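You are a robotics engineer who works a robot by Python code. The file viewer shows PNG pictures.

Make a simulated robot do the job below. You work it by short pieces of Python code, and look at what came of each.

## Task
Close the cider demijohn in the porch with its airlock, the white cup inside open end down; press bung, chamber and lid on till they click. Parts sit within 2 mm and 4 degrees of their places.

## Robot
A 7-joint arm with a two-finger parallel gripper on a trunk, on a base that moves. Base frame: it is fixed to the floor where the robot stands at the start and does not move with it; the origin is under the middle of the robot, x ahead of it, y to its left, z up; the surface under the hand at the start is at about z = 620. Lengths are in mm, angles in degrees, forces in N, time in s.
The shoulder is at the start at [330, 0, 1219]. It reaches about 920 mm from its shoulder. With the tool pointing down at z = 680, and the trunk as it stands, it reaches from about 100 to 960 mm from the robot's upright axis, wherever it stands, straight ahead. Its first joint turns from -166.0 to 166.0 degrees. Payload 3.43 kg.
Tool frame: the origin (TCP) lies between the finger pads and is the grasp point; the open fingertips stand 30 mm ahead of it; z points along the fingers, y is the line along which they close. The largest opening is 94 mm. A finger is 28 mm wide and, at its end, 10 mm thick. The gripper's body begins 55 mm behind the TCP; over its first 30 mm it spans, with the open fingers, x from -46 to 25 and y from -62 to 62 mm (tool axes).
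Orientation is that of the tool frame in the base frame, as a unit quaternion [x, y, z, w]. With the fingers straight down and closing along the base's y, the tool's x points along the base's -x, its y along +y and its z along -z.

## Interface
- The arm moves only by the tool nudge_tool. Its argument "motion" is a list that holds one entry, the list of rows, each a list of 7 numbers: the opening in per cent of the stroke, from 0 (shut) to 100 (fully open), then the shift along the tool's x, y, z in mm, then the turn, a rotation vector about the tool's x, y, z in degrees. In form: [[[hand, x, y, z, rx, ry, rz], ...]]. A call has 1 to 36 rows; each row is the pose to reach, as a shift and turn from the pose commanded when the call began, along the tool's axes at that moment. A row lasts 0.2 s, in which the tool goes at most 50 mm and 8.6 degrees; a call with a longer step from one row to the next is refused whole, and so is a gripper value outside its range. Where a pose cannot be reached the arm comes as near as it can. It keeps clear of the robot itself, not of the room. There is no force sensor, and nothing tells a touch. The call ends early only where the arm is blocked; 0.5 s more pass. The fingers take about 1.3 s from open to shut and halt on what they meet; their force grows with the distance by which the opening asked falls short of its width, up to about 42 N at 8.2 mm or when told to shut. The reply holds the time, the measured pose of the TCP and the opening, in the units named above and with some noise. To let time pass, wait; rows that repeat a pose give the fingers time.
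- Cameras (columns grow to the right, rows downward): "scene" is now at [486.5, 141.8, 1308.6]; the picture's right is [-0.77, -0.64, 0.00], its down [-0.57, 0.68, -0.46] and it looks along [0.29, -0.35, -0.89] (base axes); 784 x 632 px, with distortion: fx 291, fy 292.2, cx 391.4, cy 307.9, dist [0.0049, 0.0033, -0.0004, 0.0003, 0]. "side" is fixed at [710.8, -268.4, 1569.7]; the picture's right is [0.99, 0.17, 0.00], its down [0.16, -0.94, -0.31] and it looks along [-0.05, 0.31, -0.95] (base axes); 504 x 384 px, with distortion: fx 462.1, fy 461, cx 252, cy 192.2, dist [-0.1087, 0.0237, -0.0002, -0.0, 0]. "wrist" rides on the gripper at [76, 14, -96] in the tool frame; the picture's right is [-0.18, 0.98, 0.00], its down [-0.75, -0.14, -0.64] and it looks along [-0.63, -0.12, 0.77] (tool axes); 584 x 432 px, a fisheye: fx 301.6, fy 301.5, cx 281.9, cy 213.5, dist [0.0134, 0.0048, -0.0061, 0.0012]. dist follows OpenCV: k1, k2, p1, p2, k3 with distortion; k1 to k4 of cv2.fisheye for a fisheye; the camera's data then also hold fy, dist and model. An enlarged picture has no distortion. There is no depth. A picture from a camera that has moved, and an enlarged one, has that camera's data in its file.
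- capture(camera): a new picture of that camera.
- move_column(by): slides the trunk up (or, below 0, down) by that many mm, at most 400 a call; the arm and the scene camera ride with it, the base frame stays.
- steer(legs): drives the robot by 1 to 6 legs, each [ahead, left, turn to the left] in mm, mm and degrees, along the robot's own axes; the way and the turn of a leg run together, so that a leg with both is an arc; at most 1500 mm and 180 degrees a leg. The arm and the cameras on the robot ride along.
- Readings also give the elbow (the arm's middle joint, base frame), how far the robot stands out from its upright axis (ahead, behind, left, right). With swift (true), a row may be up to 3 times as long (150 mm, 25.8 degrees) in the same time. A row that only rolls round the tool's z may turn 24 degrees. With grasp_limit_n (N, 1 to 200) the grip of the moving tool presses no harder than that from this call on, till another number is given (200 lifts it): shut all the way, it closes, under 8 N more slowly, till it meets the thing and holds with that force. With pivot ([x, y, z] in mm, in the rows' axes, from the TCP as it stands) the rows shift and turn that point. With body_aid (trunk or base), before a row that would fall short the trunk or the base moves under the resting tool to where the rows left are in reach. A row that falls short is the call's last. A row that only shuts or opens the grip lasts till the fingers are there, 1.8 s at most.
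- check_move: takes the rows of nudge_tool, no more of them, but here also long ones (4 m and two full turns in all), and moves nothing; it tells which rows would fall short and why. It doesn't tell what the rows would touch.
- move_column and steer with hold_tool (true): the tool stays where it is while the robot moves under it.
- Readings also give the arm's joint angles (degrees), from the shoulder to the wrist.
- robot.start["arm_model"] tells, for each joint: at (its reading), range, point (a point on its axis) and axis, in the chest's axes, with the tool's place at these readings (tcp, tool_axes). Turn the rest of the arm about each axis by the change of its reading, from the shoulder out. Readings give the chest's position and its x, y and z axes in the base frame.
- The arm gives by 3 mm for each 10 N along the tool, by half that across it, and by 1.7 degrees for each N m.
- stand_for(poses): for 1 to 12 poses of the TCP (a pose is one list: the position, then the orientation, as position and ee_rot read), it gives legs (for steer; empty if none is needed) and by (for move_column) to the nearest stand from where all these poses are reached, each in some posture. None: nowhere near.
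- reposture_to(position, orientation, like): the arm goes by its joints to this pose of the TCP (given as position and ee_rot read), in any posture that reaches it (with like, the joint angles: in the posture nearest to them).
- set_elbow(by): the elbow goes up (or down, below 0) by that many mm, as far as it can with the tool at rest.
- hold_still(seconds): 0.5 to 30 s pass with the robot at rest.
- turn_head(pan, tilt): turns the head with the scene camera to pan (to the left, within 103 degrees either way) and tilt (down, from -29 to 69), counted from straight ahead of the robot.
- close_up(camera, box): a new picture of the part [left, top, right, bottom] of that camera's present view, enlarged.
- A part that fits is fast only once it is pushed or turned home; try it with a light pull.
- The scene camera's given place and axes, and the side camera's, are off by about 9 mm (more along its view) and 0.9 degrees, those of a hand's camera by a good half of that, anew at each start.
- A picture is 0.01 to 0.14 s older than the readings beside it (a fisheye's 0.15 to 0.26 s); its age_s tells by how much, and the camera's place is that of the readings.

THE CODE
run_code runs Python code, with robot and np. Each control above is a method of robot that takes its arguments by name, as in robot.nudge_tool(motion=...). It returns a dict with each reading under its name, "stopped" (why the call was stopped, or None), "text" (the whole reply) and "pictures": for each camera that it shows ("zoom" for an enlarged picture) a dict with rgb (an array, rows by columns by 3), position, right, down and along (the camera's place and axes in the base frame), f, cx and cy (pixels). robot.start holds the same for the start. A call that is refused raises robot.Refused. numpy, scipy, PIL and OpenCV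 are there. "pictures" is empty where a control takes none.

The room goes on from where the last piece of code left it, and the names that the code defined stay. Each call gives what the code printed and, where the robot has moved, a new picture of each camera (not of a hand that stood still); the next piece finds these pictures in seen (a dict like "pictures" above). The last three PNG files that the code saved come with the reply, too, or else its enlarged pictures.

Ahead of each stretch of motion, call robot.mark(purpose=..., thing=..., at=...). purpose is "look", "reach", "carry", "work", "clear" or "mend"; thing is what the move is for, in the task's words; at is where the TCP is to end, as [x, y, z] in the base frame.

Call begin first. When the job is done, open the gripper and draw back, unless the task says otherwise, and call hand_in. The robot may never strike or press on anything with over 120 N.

Request:
begin()

```text
The code runs in /workdir/runs/start0.
time_s: 0.0
position: [655.7, -11.2, 1076.2]
ee_rot: [-0.001, 1.0, 0.0, 0.0]
width: 94.0
joint angles: [-54.6, 75.9, 69.0, 125.3, -90.1, -115.2, -68.1]
elbow: [570.0, 273.9, 1142.5]
trunk travel left (down, up): [-414.0, 196.0]
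robot x, y, heading: [-1.7, 1.2, -0.2]
stands out: [765.0, 450.0, 355.0, 290.0]
chest position: [328.6, -0.2, 1219.2]
chest axes: [[1.0, 0.0, -0.0002], [0.0, 1.0, -0.0001], [0.0002, 0.0001, 1.0]]
head pan, tilt: [-50.3, 62.7]
at 0 s; pictures: scene, wrist, side
```

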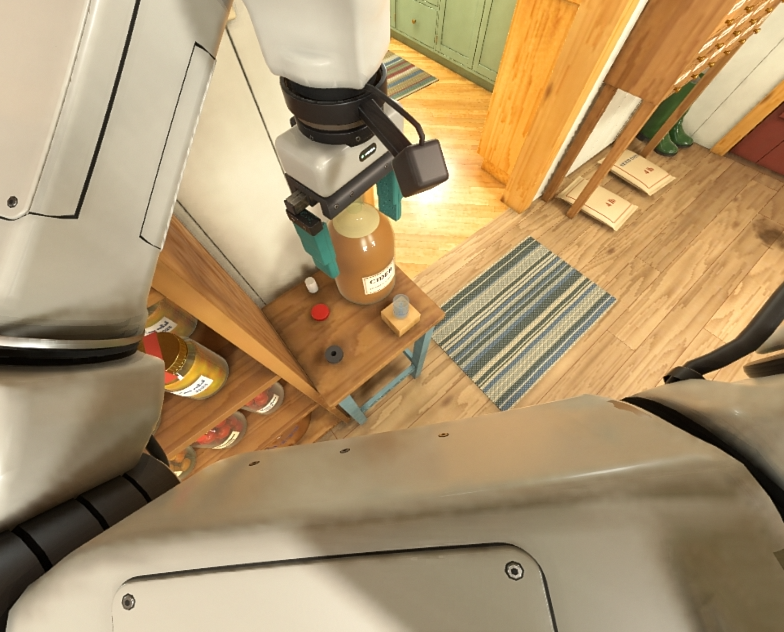

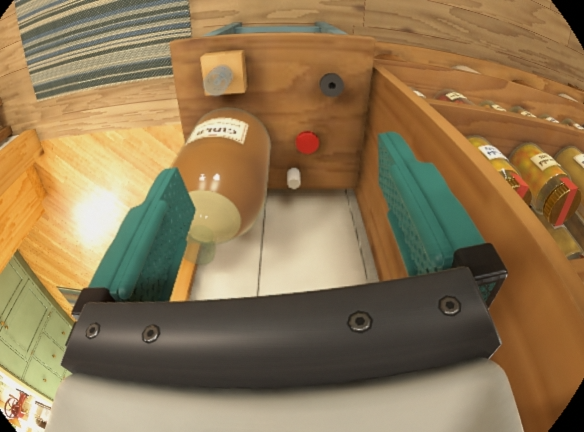

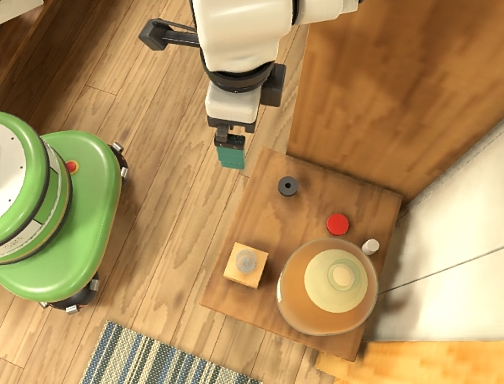

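```python
import cv2, pickle
from PIL import Image
print(robot.start.keys())
for k,v in robot.start.items():
    if k not in('pictures','text'): print(k,v)
for c,p in robot.start['pictures'].items():
    print(c,{k:v for k,v in p.items() if k!='rgb'})
Z={}
Z['side0']=robot.close_up(camera='side',box=[200,150,420,370])['pictures']['zoom']
Z['scene0']=robot.close_up(camera='scene',box=[270,180,450,390])['pictures']['zoom']
Z['wrist0']=robot.close_up(camera='wrist',box=[160,30,380,280])['pictures']['zoom']
for c,p in Z.items():
    print(c,p['rgb'].shape,{k:v for k,v in p.items() if k!='rgb'})
```

```text
dict_keys(['stopped', 'text', 'time_s', 'position', 'ee_rot', 'width', 'joint angles', 'elbow', 'trunk travel left (down, up)', 'robot x, y, heading', 'stands out', 'chest position', 'chest axes', 'head pan, tilt', 'pictures', 'arm_model'])
stopped None
time_s 0.0
position [655.7, -11.2, 1076.2]
ee_rot [-0.001, 1.0, 0.0, 0.0]
width 94.0
joint angles [-54.6, 75.9, 69.0, 125.3, -90.1, -115.2, -68.1]
elbow [570.0, 273.9, 1142.5]
trunk travel left (down, up) [-414.0, 196.0]
robot x, y, heading [-1.7, 1.2, -0.2]
stands out [765.0, 450.0, 355.0, 290.0]
chest position [328.6, -0.2, 1219.2]
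chest axes [[1.0, 0.0, -0.0002], [0.0, 1.0, -0.0001], [0.0002, 0.0001, 1.0]]
head pan, tilt [-50.3, 62.7]
arm_model {'at': [-54.56, 75.85, 68.97, 125.25, -90.08, -115.17, -68.06], 'range': [[-164.0, 164.0], [-66.0, 124.0], [-147.0, 147.0], [2.0, 147.0], [-164.0, 164.0], [-115.0, 115.0], [-172.0, 172.0]], 'point': [[-0.2, -0.1, 100.3], [-0.2, -0.1, 0.3], [62.4, 87.8, -26.9], [238.8, 275.4, -77.3], [309.2, 201.0, -32.5], [324.9, -10.9, 62.6], [324.9, -10.9, -7.4]], 'axis': [[0.0002, 0.0001, -1.0], [0.8148, -0.5798, 0.0001], [0.5623, 0.7901, -0.2443], [0.1602, -0.3939, -0.9051], [0.338, -0.8396, 0.4252], [-0.9276, -0.3735, -0.0002], [0.0002, 0.0001, -1.0]], 'slides': [False, False, False, False, False, False, False], 'tcp': [324.9, -10.9, -142.4], 'tool_axes': [[-1.0, 0.0, -0.0002], [0.0, 1.0, 0.0001], [0.0002, 0.0001, -1.0]]}
scene {'position': array([ 486.5,  141.8, 1308.6]), 'right': array([-7.689e-01, -6.394e-01,  2.000e-04]), 'down': array([-0.5684,  0.6833, -0.4583]), 'along': array([ 0.2929, -0.3524, -0.8888]), 'f': 291.0, 'cx': 391.4, 'cy': 307.9, 'fy': 292.2, 'dist': array([ 0.0049,  0.0033, -0.0004,  0.0003,  0.    ]), 'model': 'radial', 'age_s': 0.047}
wrist {'position': array([ 577.5,    3.8, 1172.5]), 'right': array([0.1854, 0.9827, 0.0015]), 'down': array([ 0.7525, -0.1429,  0.643 ]), 'along': array([ 0.632 , -0.1181, -0.7659]), 'f': 301.6, 'cx': 281.9, 'cy': 213.5, 'fy': 301.5, 'dist': array([ 0.0134,  0.0048, -0.0061,  0.0012]), 'model': 'fisheye', 'age_s': 0.203}
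side {'position': array([ 710.8, -268.4, 1569.7]), 'right': array([0.9854, 0.17  , 0.    ]), 'down': array([ 0.1614, -0.9355, -0.3142]), 'along': array([-0.0534,  0.3097, -0.9493]), 'f': 462.1, 'cx': 252.0, 'cy': 192.2, 'fy': 461.0, 'dist': array([-0.1087,  0.0237, -0.0002, -0.    ,  0.    ]), 'model': 'radial', 'age_s': 0.035}
side0 (383, 504, 3) {'position': array([ 710.8, -268.4, 1569.7]), 'right': array([0.9854, 0.17  , 0.    ]), 'down': array([ 0.1614, -0.9355, -0.3142]), 'along': array([-0.0534,  0.3097, -0.9493]), 'f': 779.8, 'cx': 150.3, 'cy': 72.3, 'age_s': 0.035}
scene0 (636, 784, 3) {'position': array([ 486.5,  141.8, 1308.6]), 'right': array([-7.689e-01, -6.394e-01,  2.000e-04]), 'down': array([-0.5684,  0.6833, -0.4583]), 'along': array([ 0.2929, -0.3524, -0.8888]), 'f': 886.2, 'cx': 487.4, 'cy': 387.2, 'age_s': 0.047}
wrist0 (584, 584, 3) {'position': array([ 577.5,    3.8, 1172.5]), 'right': array([0.1854, 0.9827, 0.0015]), 'down': array([ 0.7525, -0.1429,  0.643 ]), 'along': array([ 0.632 , -0.1181, -0.7659]), 'f': 599.1, 'cx': 323.1, 'cy': 441.9, 'age_s': 0.203}
at 0 s; pictures: 002_zoom.png, 003_zoom.png, 004_zoom.png
```

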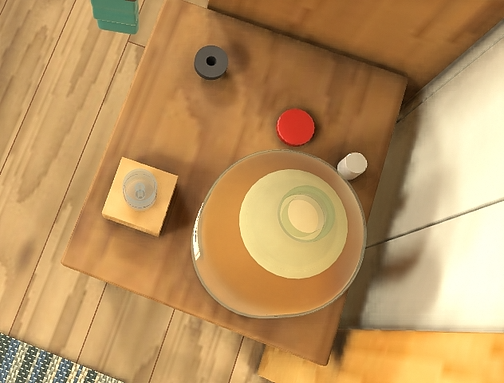

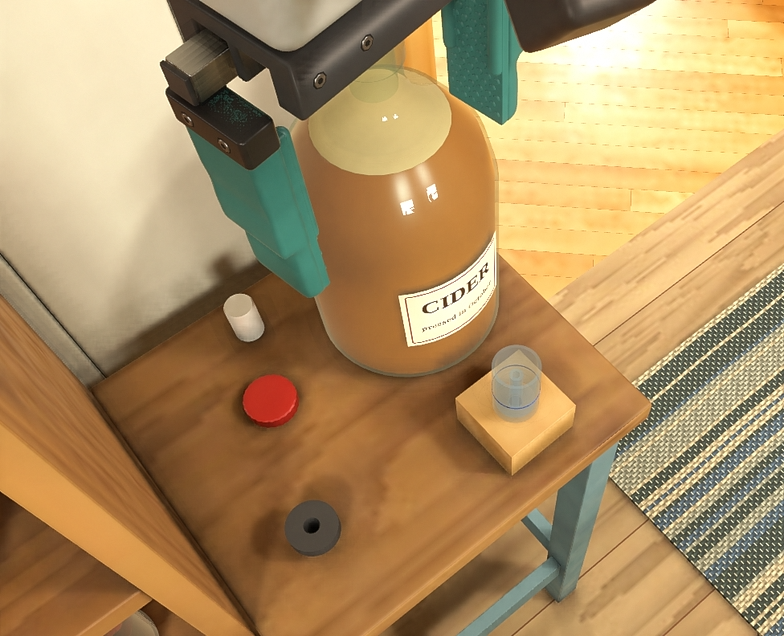

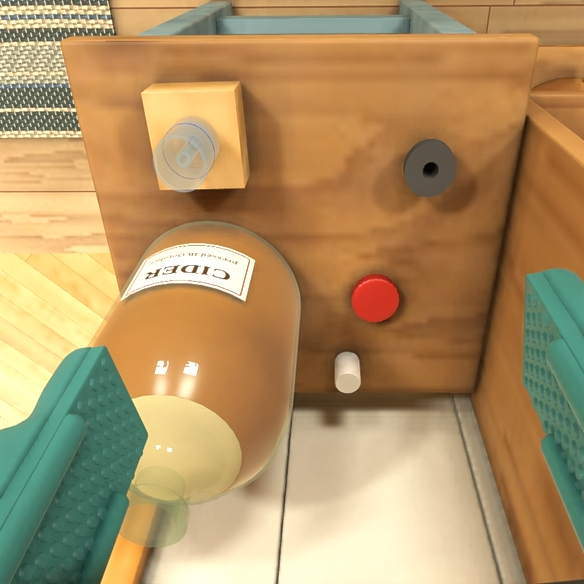

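```python
def cu(cam,box):
    return robot.close_up(camera=cam,box=box)['pictures']['zoom']
def cuc(cam,c,w,h=None):
    h=h or w
    return cu(cam,[int(c[0]-w/2),int(c[1]-h/2),int(c[0]+w/2),int(c[1]+h/2)])
def mont(ps,fn,cols=3,cell=None):
    ims=[p['rgb'] if isinstance(p,dict) else p for p in ps]
    H=max(i.shape[0] for i in ims);W=max(i.shape[1] for i in ims)
    rows=(len(ims)+cols-1)//cols
    out=np.zeros((rows*H,min(cols,len(ims))*W,3),np.uint8)
    for n,i in enumerate(ims):
        r,c=divmod(n,cols); out[r*H:r*H+i.shape[0],c*W:c*W+i.shape[1]]=i
    Image.fromarray(out).save(fn)
S={}
for n,c in dict(bung=(288,186),lid=(337,224),cup=(371,246),ch=(246,263),neck=(342,275)).items():
    S[n]=cuc('side',c,64)
    print(n,S[n]['rgb'].shape,S[n]['f'],S[n]['cx'],S[n]['cy'])
C={}
for n,c in dict(bung=(334,354),lid=(320,312),cup=(311,285),ch=(401,311),neck=(356,215)).items():
    C[n]=cuc('scene',c,60)
    print(n,C[n]['rgb'].shape,C[n]['f'],C[n]['cx'],C[n]['cy'])
W={}
for n,c in dict(bung=(331,85),lid=(307,142),cup=(293,178),ch=(220,78),neck=(206,245)).items():
    W[n]=cuc('wrist',c,64)
    print(n,W[n]['rgb'].shape,W[n]['f'],W[n]['cx'],W[n]['cy'])
mont(list(S.values()),'a.png');mont(list(C.values()),'b.png');mont(list(W.values()),'c.png')
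```

```text
bung (383, 504, 3) 2748.4 37.3 228.4
lid (383, 504, 3) 2734.0 -254.6 0.9
cup (383, 504, 3) 2705.6 -452.8 -128.7
ch (383, 504, 3) 2730.4 287.7 -230.1
neck (383, 504, 3) 2691.6 -278.1 -297.5
bung (636, 784, 3) 3095.6 1002.2 -170.4
lid (636, 784, 3) 3099.8 1151.9 274.3
cup (636, 784, 3) 3099.8 1248.0 560.8
ch (636, 784, 3) 3095.6 289.9 285.1
neck (636, 784, 3) 3104.0 769.0 1303.5
bung (584, 584, 3) 2157.0 -99.5 1297.9
lid (584, 584, 3) 2178.6 100.5 828.6
cup (584, 584, 3) 2178.6 209.6 554.1
ch (584, 584, 3) 2068.3 769.5 1324.0
neck (584, 584, 3) 2178.6 864.1 50.9
at 0 s; pictures: a.png, c.png
```

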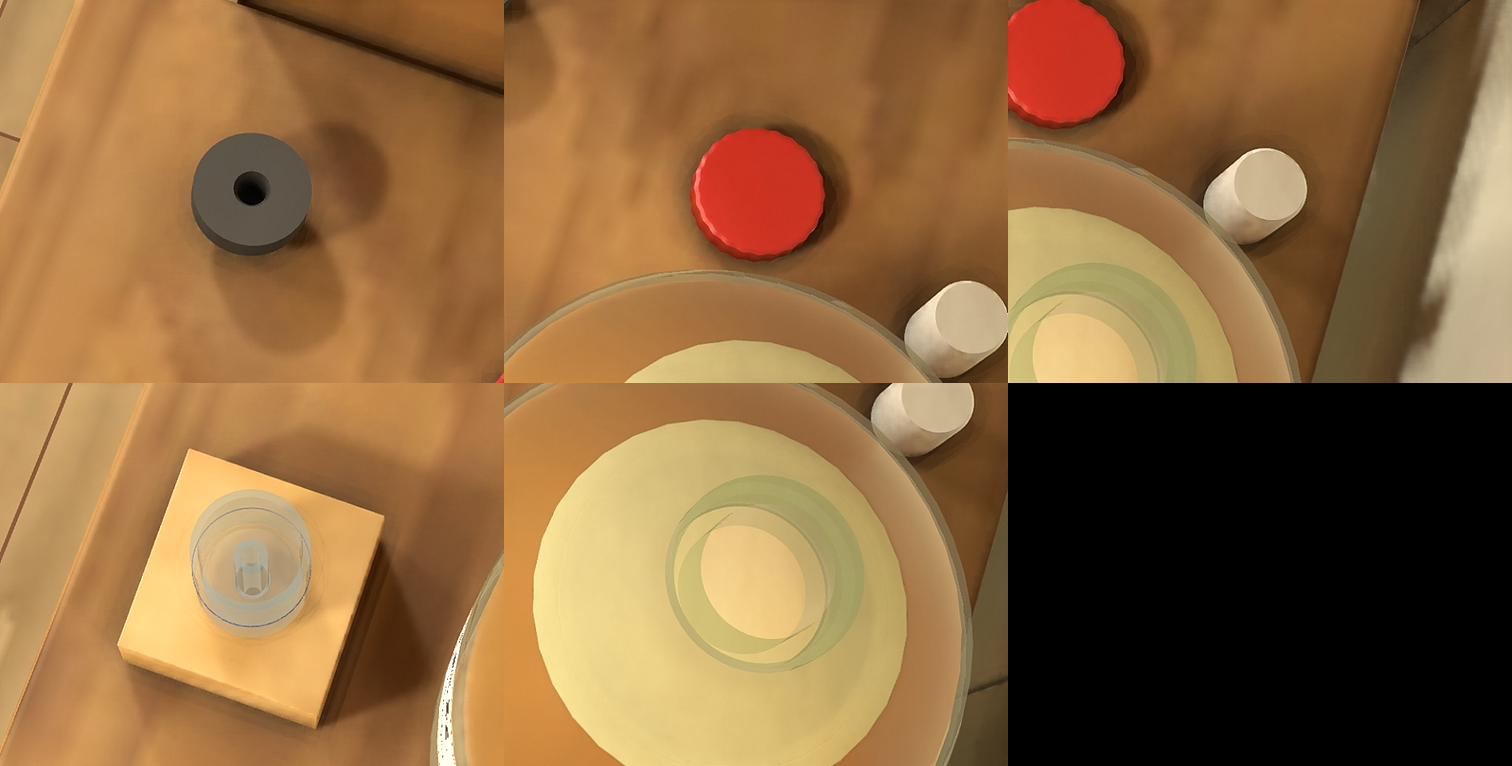

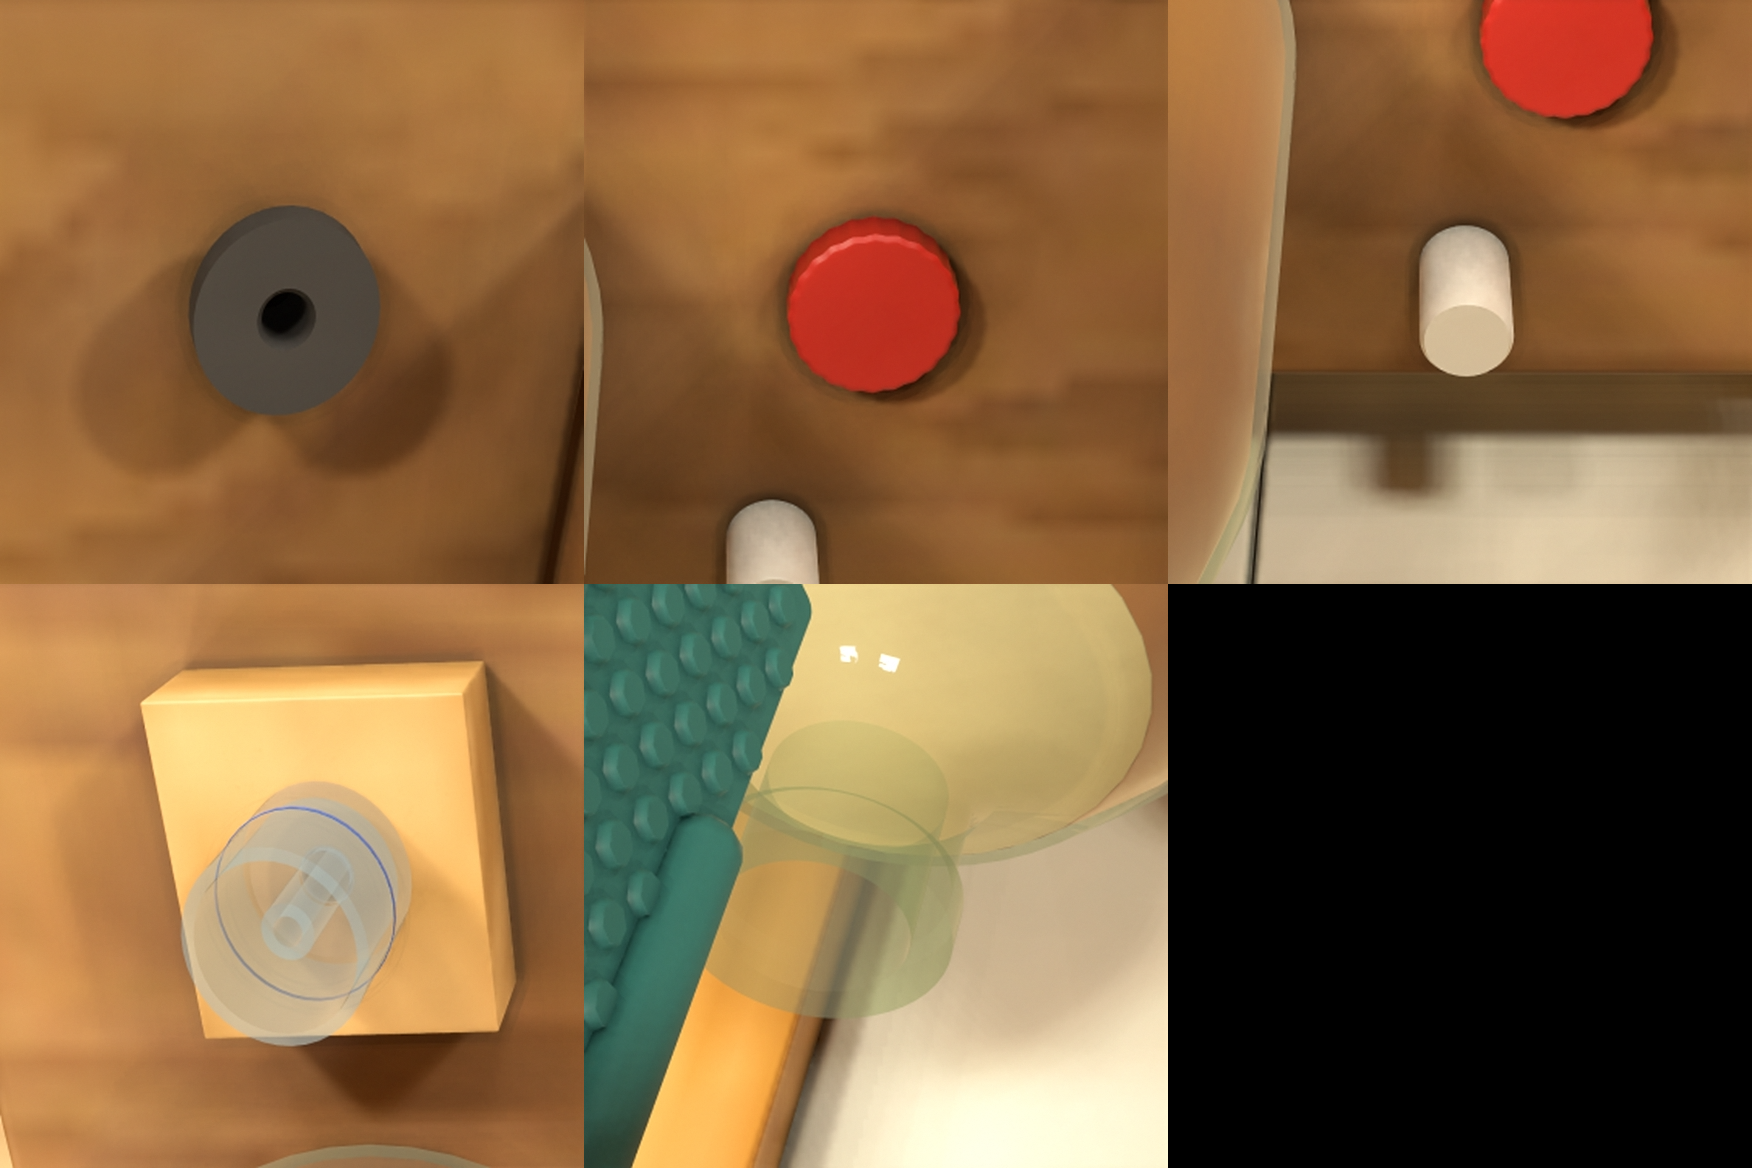

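View /workdir/runs/start0/b.png

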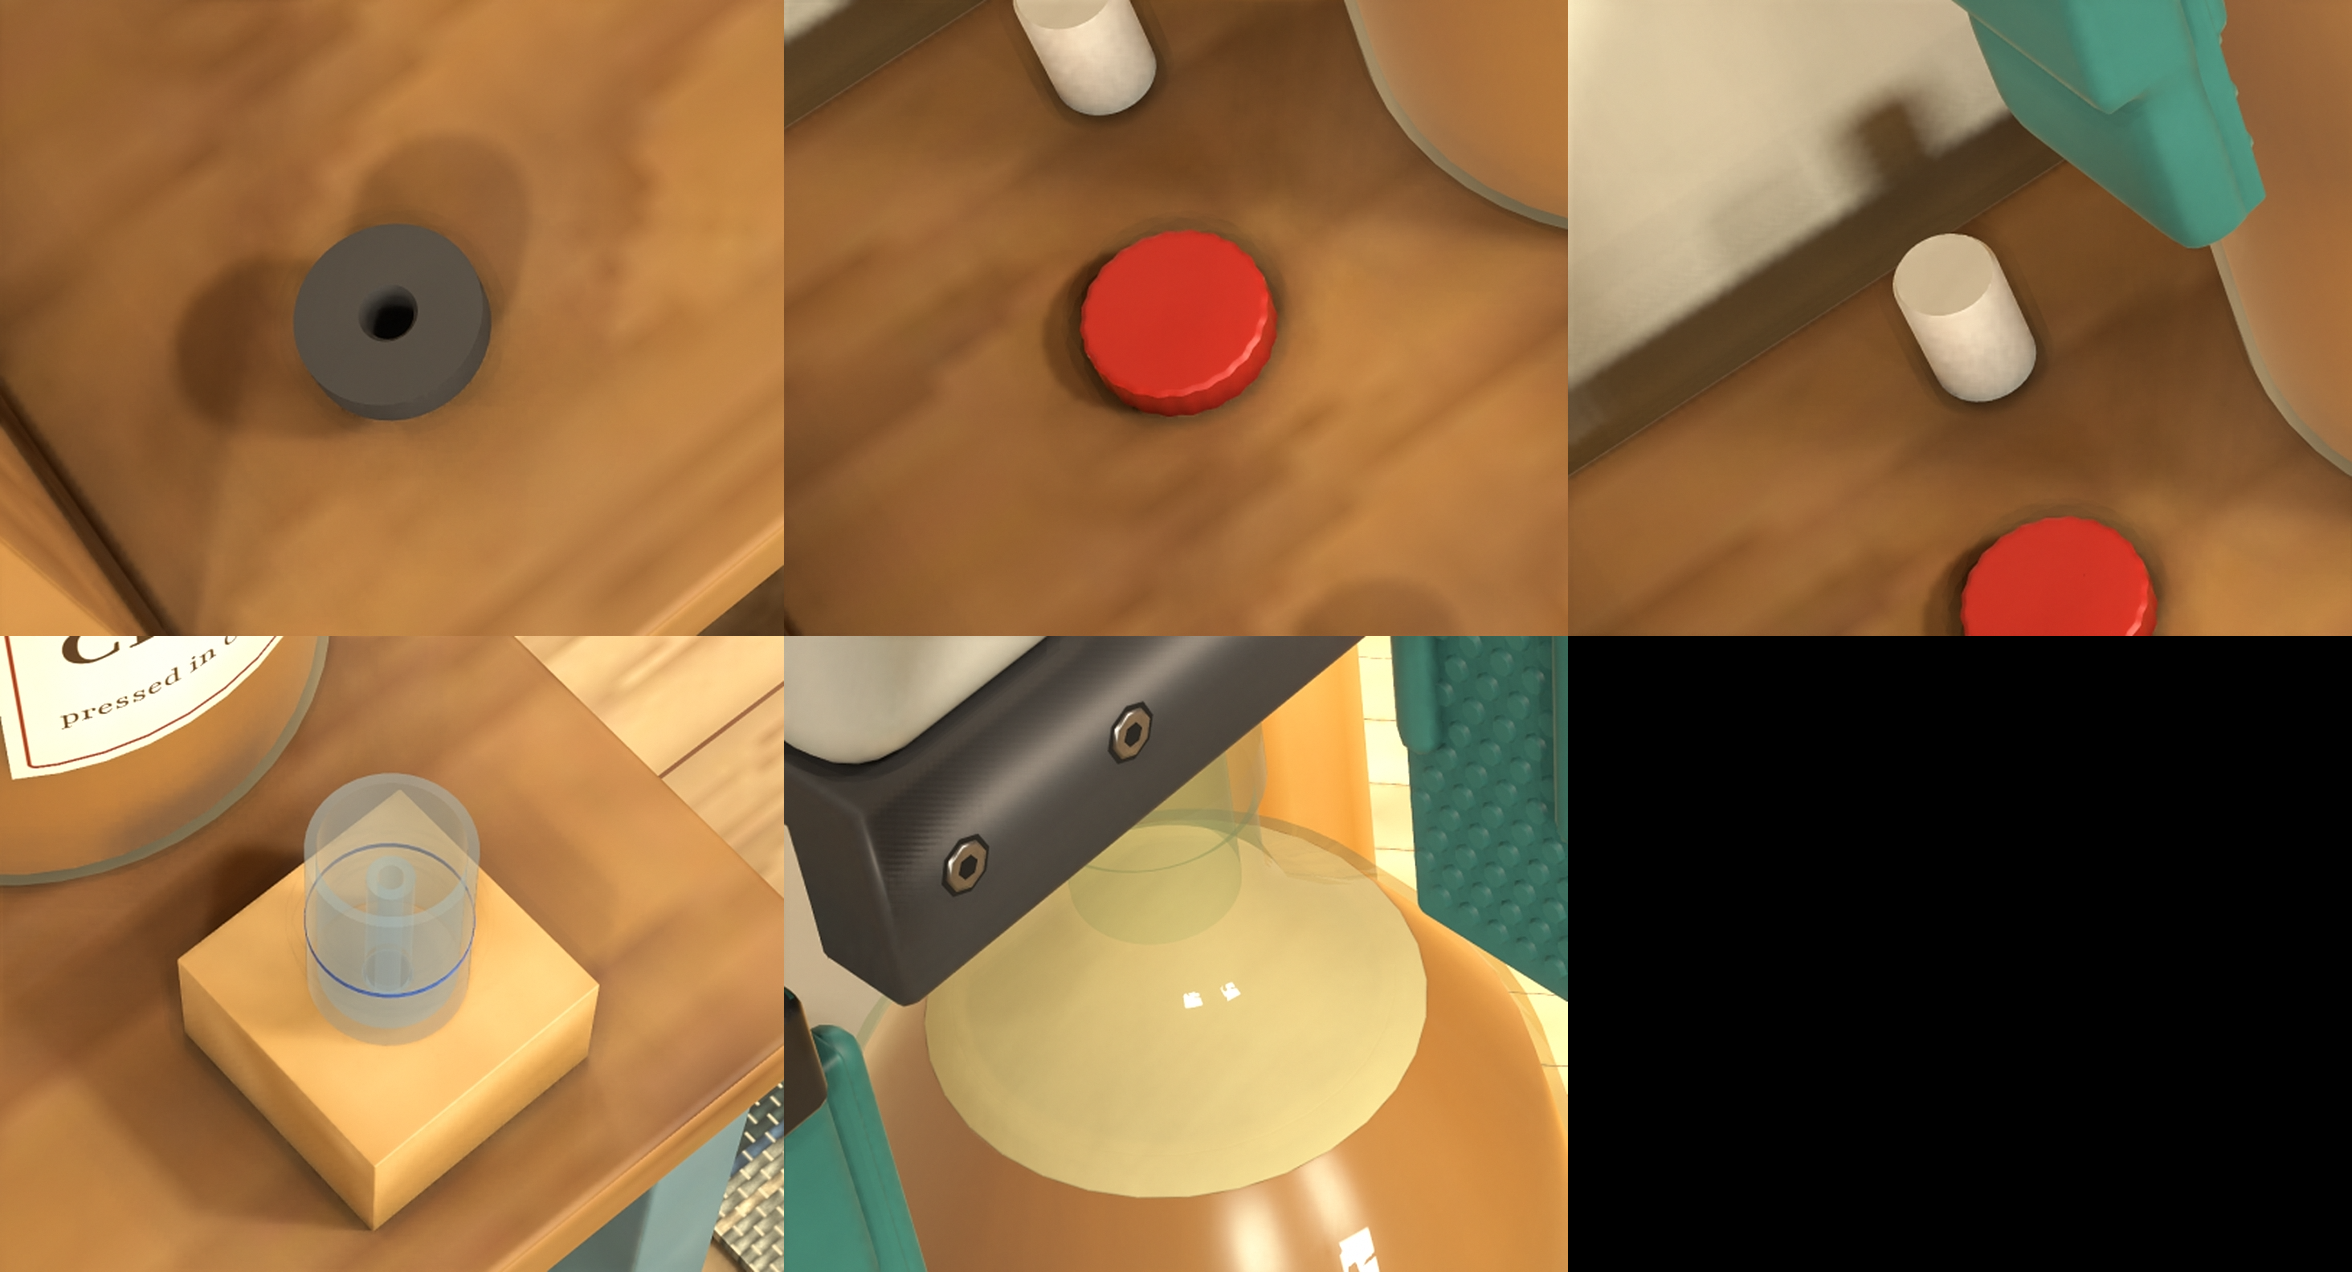

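```python
from scipy.spatial.transform import Rotation as Rot
from scipy.optimize import least_squares
np.set_printoptions(precision=2,suppress=True,linewidth=150)
def camR(p): return np.array([p['right'],p['down'],p['along']]).T
def ray(p,uv):
    d=camR(p)@np.array([(uv[0]-p['cx'])/p['f'],(uv[1]-p['cy'])/p['f'],1.0]); return np.array(p['position'],float),d/np.linalg.norm(d)
def tri(rs):
    A=np.zeros((3,3));b=np.zeros(3)
    for o,d in rs:
        M=np.eye(3)-np.outer(d,d);A+=M;b+=M@o
    x=np.linalg.solve(A,b)
    return x,np.array([np.linalg.norm(np.cross(x-o,d)) for o,d in rs])
def proj(p,X):
    q=(np.atleast_2d(X)-p['position'])@camR(p)
    return np.c_[p['cx']+p['f']*q[:,0]/q[:,2],p['cy']+p['f']*q[:,1]/q[:,2]]
def onz(p,uv,z):
    o,d=ray(p,uv);return o+d*(z-o[2])/d[2]
obs0={
'bung':[(S['bung'],(252,188)),(C['bung'],(388,313)),(W['bung'],(287,318))],
'lid':[(S['lid'],(255.5,191.5)),(C['lid'],(392,313)),(W['lid'],(290,314))],
'cup':[(S['cup'],(263,184)),(C['cup'],(376,274)),(W['cup'],(299,341))],
'chtop':[(S['ch'],(251,165)),(C['ch'],(392,213)),(W['ch'],(275,363))],
'tube':[(S['ch'],(252,171)),(C['ch'],(390.5,242)),(W['ch'],(287,348))],
'b1':[(S['ch'],(189,66)),(C['ch'],(375,529)),(W['ch'],(464,109))],
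'b2':[(S['ch'],(384,133)),(C['ch'],(178,324)),(W['ch'],(498,446))],
'b3':[(S['ch'],(317,333)),(C['ch'],(400,154)),(W['ch'],(205,453))],
'b4':[(S['ch'],(118,263)),(C['ch'],(599,349)),(W['ch'],(141,120))],
'b1b':[(C['ch'],(374,594)),(W['ch'],(485,77))],
'neck':[(S['neck'],(263,184)),(W['neck'],(232,345))],
'tA':[(Z['side0'],(61,264)),(Z['scene0'],(650,407)),(Z['wrist0'],(62,39))],
'tB':[(Z['side0'],(407,77)),(Z['scene0'],(91,388)),(Z['wrist0'],(474,392))],
}
for n,o in obs0.items():
    x,e=tri([ray(*a) for a in o]);print(n,x,e)
```

```text
bung [732.9   61.27 651.33] [2.63 2.31 4.78]
lid [849.16   1.   631.69] [2.89 3.5  6.04]
cup [920.65 -38.44 660.92] [2.88 3.64 6.  ]
chtop [ 676.   -119.85  718.3 ] [2.6  0.74 3.31]
tube [ 676.08 -119.6   705.73] [2.54 1.1  3.58]
b1 [647.02 -79.41 658.52] [3.02 1.4  4.4 ]
b2 [715.87 -90.68 658.74] [3.1  1.63 4.69]
b3 [ 704.78 -160.18  657.67] [3.   1.53 4.52]
b4 [ 635.89 -149.03  657.11] [2.94 1.42 4.34]
b1b [646.93 -77.07 625.41] [3.43 3.43]
neck [ 824.42 -152.81  923.11] [2.81 2.81]
tA [ 595.28 -210.71  608.54] [3.24 1.34 4.31]
tB [981.36  92.65 625.57] [3.48 5.24 7.69]
at 0 s; pictures: none, as the robot has not moved
```

```python
Z['sideA']=cu('side',[252,0,504,192]);Z['sideB']=cu('side',[252,192,504,384]);Z['sideC']=cu('side',[130,0,382,192]);Z['sideD']=cu('side',[0,100,252,292])
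mont([Z['sideC'],Z['sideA'],Z['sideD'],Z['sideB']],'a.png',2)
Z['sceneA']=cu('scene',[130,180,400,460])
Z['wristA']=cu('wrist',[300,20,560,300])
mont([Z['sceneA'],Z['wristA']],'b.png',2)
for k in ['sideA','sideB','sideC','sideD','sceneA','wristA']: print(k,Z[k]['rgb'].shape)
```

```text
sideA (383, 504, 3)
sideB (383, 504, 3)
sideC (383, 504, 3)
sideD (383, 504, 3)
sceneA (636, 784, 3)
wristA (584, 584, 3)
at 0 s; pictures: a.png, b.png
```

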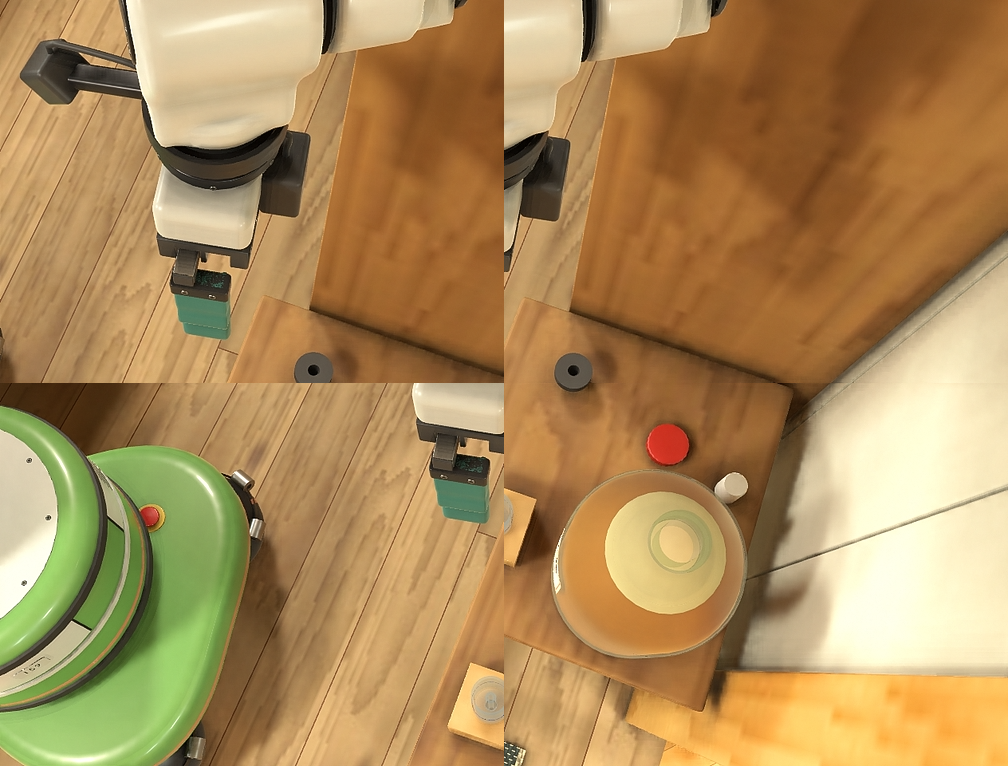

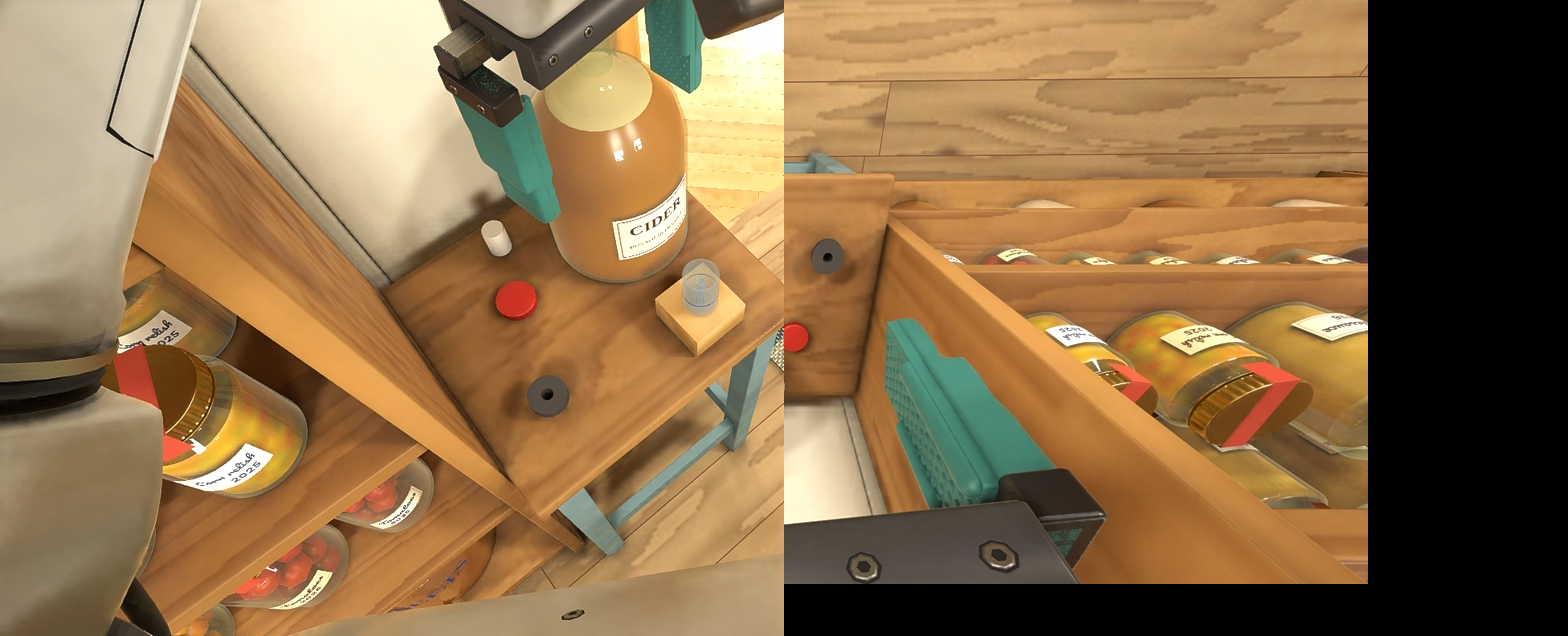

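```python
def camname(p):
    pos=np.array(p['position'])
    if np.linalg.norm(pos-[710.8,-268.4,1569.7])<1: return 'side'
    return p.get('cam')
for d in (S,): 
    for p in d.values(): p['cam']='side'
for p in C.values(): p['cam']='scene'
for p in W.values(): p['cam']='wrist'
for k,p in Z.items(): p['cam']='side' if k.startswith('side') else 'scene' if k.startswith('scene') else 'wrist'
CAL={'side':np.zeros(6),'scene':np.zeros(6),'wrist':np.zeros(6)}
def fix(p,cal=None):
    c=(cal or CAL)[p['cam']]
    R=camR(p); U,_,Vt=np.linalg.svd(R); R=U@Vt
    q=dict(p); q['position']=np.array(p['position'])+R@c[:3]
    R2=R@Rot.from_rotvec(np.radians(c[3:])).as_matrix()
    q['right'],q['down'],q['along']=R2.T
    return q
names=list(obs0)
X0=np.array([tri([ray(*a) for a in obs0[n]])[0] for n in names])
def res(v):
    cal={'side':v[:6],'scene':v[6:12],'wrist':v[12:18]}
    X=dict(zip(names,v[18:].reshape(-1,3)))
    r=[]
    for n in names:
        for p,uv in obs0[n]:
            s=1.5 if p['f']>1500 else 1.5
            if n=='neck': s=6
            r+=list((proj(fix(p,cal),X[n])[0]-uv)/s)
    r+=list(v[:6]/[4,4,7,.5,.5,.5])+list(v[6:12]/[4,4,7,.5,.5,.5])+list(v[12:18]/[2.3,2.3,4,.3,.3,.3])
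    r+=[(X['b1'][2]-X[k][2])/.3 for k in('b2','b3','b4')]
    r+=[(X['tA'][2]-X['tB'][2])/2,(X['b1b'][2]-X['tB'][2])/2]
    r+=list((X['chtop']-X['tube'])[:2]/.3)+list((X['b1']-X['b1b'])[:2]/.5)
    return np.array(r)
sol=least_squares(res,np.r_[np.zeros(18),X0.ravel()],loss='soft_l1')
v=sol.x;CAL={'side':v[:6],'scene':v[6:12],'wrist':v[12:18]};print(CAL,sol.cost)
X=dict(zip(names,v[18:].reshape(-1,3)))
for n in names: print(n,X[n],[ (proj(fix(p),X[n])[0]-uv).round(1).tolist() for p,uv in obs0[n]])
def vline(lst):
    A=[];b=[]
    for p,uv in lst:
        o,d=ray(fix(p),uv);n=np.array([-d[1],d[0]]);n/=np.linalg.norm(n);A.append(n);b.append(n@o[:2])
    x=np.linalg.lstsq(np.array(A),np.array(b),rcond=None)[0];return x,np.array(A)@x-b
print('shelf edge',vline([(Z['sideC'],(357,52)),(Z['sideC'],(313,300)),(Z['wristA'],(107,222)),(Z['wristA'],(300,385))]))
print('shelf back',vline([(Z['sideA'],(500,232)),(Z['sideA'],(330,380)),(Z['sceneA'],(183,77)),(Z['sceneA'],(383,290))]))
print('wall groove',vline([(Z['sideB'],(500,110)),(Z['sideB'],(260,190)),(Z['wrist0'],(290,430)),(Z['wrist0'],(280,580))]))
print('stool FL',onz(fix(Z['sideC']),(264,296),620),onz(fix(Z['wrist0']),(537,36),620))
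print('stool BR',onz(fix(Z['side0']),(328,366),620))
```

```text
{'side': array([ 0.23, -0.32,  0.58, -0.01,  0.17,  0.  ]), 'scene': array([ 4.9 , -1.07, -3.96,  0.09, -0.48,  0.21]), 'wrist': array([ 0.77,  0.1 ,  2.44,  0.35, -0.53, -0.21])} 10.993915038817105
bung [734.47  60.14 649.17] [[-0.4, 0.7], [0.6, -0.0], [1.1, 0.5]]
lid [850.93  -0.48 630.14] [[-0.2, -0.1], [-0.7, -0.1], [-0.6, -0.4]]
cup [922.51 -40.07 659.78] [[0.3, -0.1], [0.4, -0.0], [0.3, 0.0]]
chtop [ 676.42 -120.79  720.21] [[-0.5, 0.1], [0.9, 0.2], [1.7, 1.3]]
tube [ 676.5  -120.71  707.46] [[-0.8, 1.0], [0.7, -1.2], [1.8, -0.5]]
b1 [647.66 -80.53 659.79] [[0.3, -0.3], [-0.3, 1.3], [-1.3, 0.3]]
b2 [716.58 -91.94 659.79] [[0.9, -0.2], [0.4, -0.1], [0.1, -0.3]]
b3 [ 705.17 -161.14  659.78] [[0.3, -0.2], [0.0, 0.1], [-0.2, -0.0]]
b4 [ 636.39 -149.78  659.76] [[0.1, -0.2], [-1.1, -0.6], [-0.5, -0.8]]
b1b [647.56 -80.53 620.43] [[-1.5, 0.6], [-1.5, 0.0]]
neck [ 825.38 -153.41  921.25] [[2.5, -1.9], [-1.7, -1.2]]
tA [ 595.37 -208.63  618.41] [[-0.4, -2.8], [0.3, -0.6], [-0.2, 0.4]]
tB [986.1   91.83 619.77] [[0.3, 0.1], [-0.4, 0.5], [-1.0, -0.3]]
shelf edge (array([721.13, 154.92]), array([-1.05,  1.06, -0.8 ,  0.79]))
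shelf back (array([1015.55,   90.01]), array([ 0.47, -0.42, -3.48,  3.44]))
wall groove (array([ 986.31, -115.41]), array([ 2.89, -2.83,  0.9 , -0.98]))
stool FL [665.67 150.48 620.  ] [661.53 150.1  620.  ]
stool BR [ 920.01 -271.25  620.  ]
at 0 s; pictures: none, as the robot has not moved
```

```python
def Tof(r): return np.array(r['position'],float),Rot.from_quat(r['ee_rot']).as_matrix()
P0,R0=Tof(robot.start)
Z['hS']=cu('scene',[250,20,470,290]);Z['hS']['cam']='scene'
Z['hD']=cu('side',[130,0,370,180]);Z['hD']['cam']='side'
def draw(p,polys,scale=1,cols=None):
    im=np.ascontiguousarray(p['rgb'].copy())
    if scale!=1: im=cv2.resize(im,None,fx=scale,fy=scale,interpolation=cv2.INTER_CUBIC)
    q=fix(p)
    for i,pl in enumerate(polys):
        uv=(proj(q,np.array(pl))+.5)*scale-.5
        col=(cols[i] if cols else [(255,0,0),(0,255,0),(0,0,255),(255,255,0),(255,0,255),(0,255,255)][i%6])
        if len(uv)==1: cv2.circle(im,tuple((uv[0]*16).astype(int).tolist()),2*16,col,1,cv2.LINE_AA,4)
        else: cv2.polylines(im,[(uv*16).astype(np.int32)],False,col,1,cv2.LINE_AA,4)
    return im
def circ(c,r,n=60,R=None):
    t=np.linspace(0,2*np.pi,n+1);q=np.c_[r*np.cos(t),r*np.sin(t),0*t]
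    if R is not None:q=q@R.T
    return np.array(c)+q
def rect(x0,x1,y0,y1,z): return np.array([[x0,y0,z],[x1,y0,z],[x1,y1,z],[x0,y1,z],[x0,y0,z]],float)
tw=lambda q:P0+np.array(q)@R0.T
polys=[tw(rect(-14,14,47,57,30)),tw(rect(-14,14,-57,-47,30)),tw(rect(-25,25,-50,50,-55)),tw(rect(-25,25,-50,50,-100)),tw(circ([0,0,-135],45)),tw([[76,14,-96]])]
mont([draw(Z['hS'],polys,1.3),draw(Z['hD'],polys,2)],'a.png',2)
print(robot.check_move(motion=[[[100,0,0,100,0,0,0]]]))
```

```text
{'stopped': None, 'text': 'every row is in reach', 'every row is in reach': '', 'pictures': {}}
at 0 s; pictures: scene, wrist, side
```

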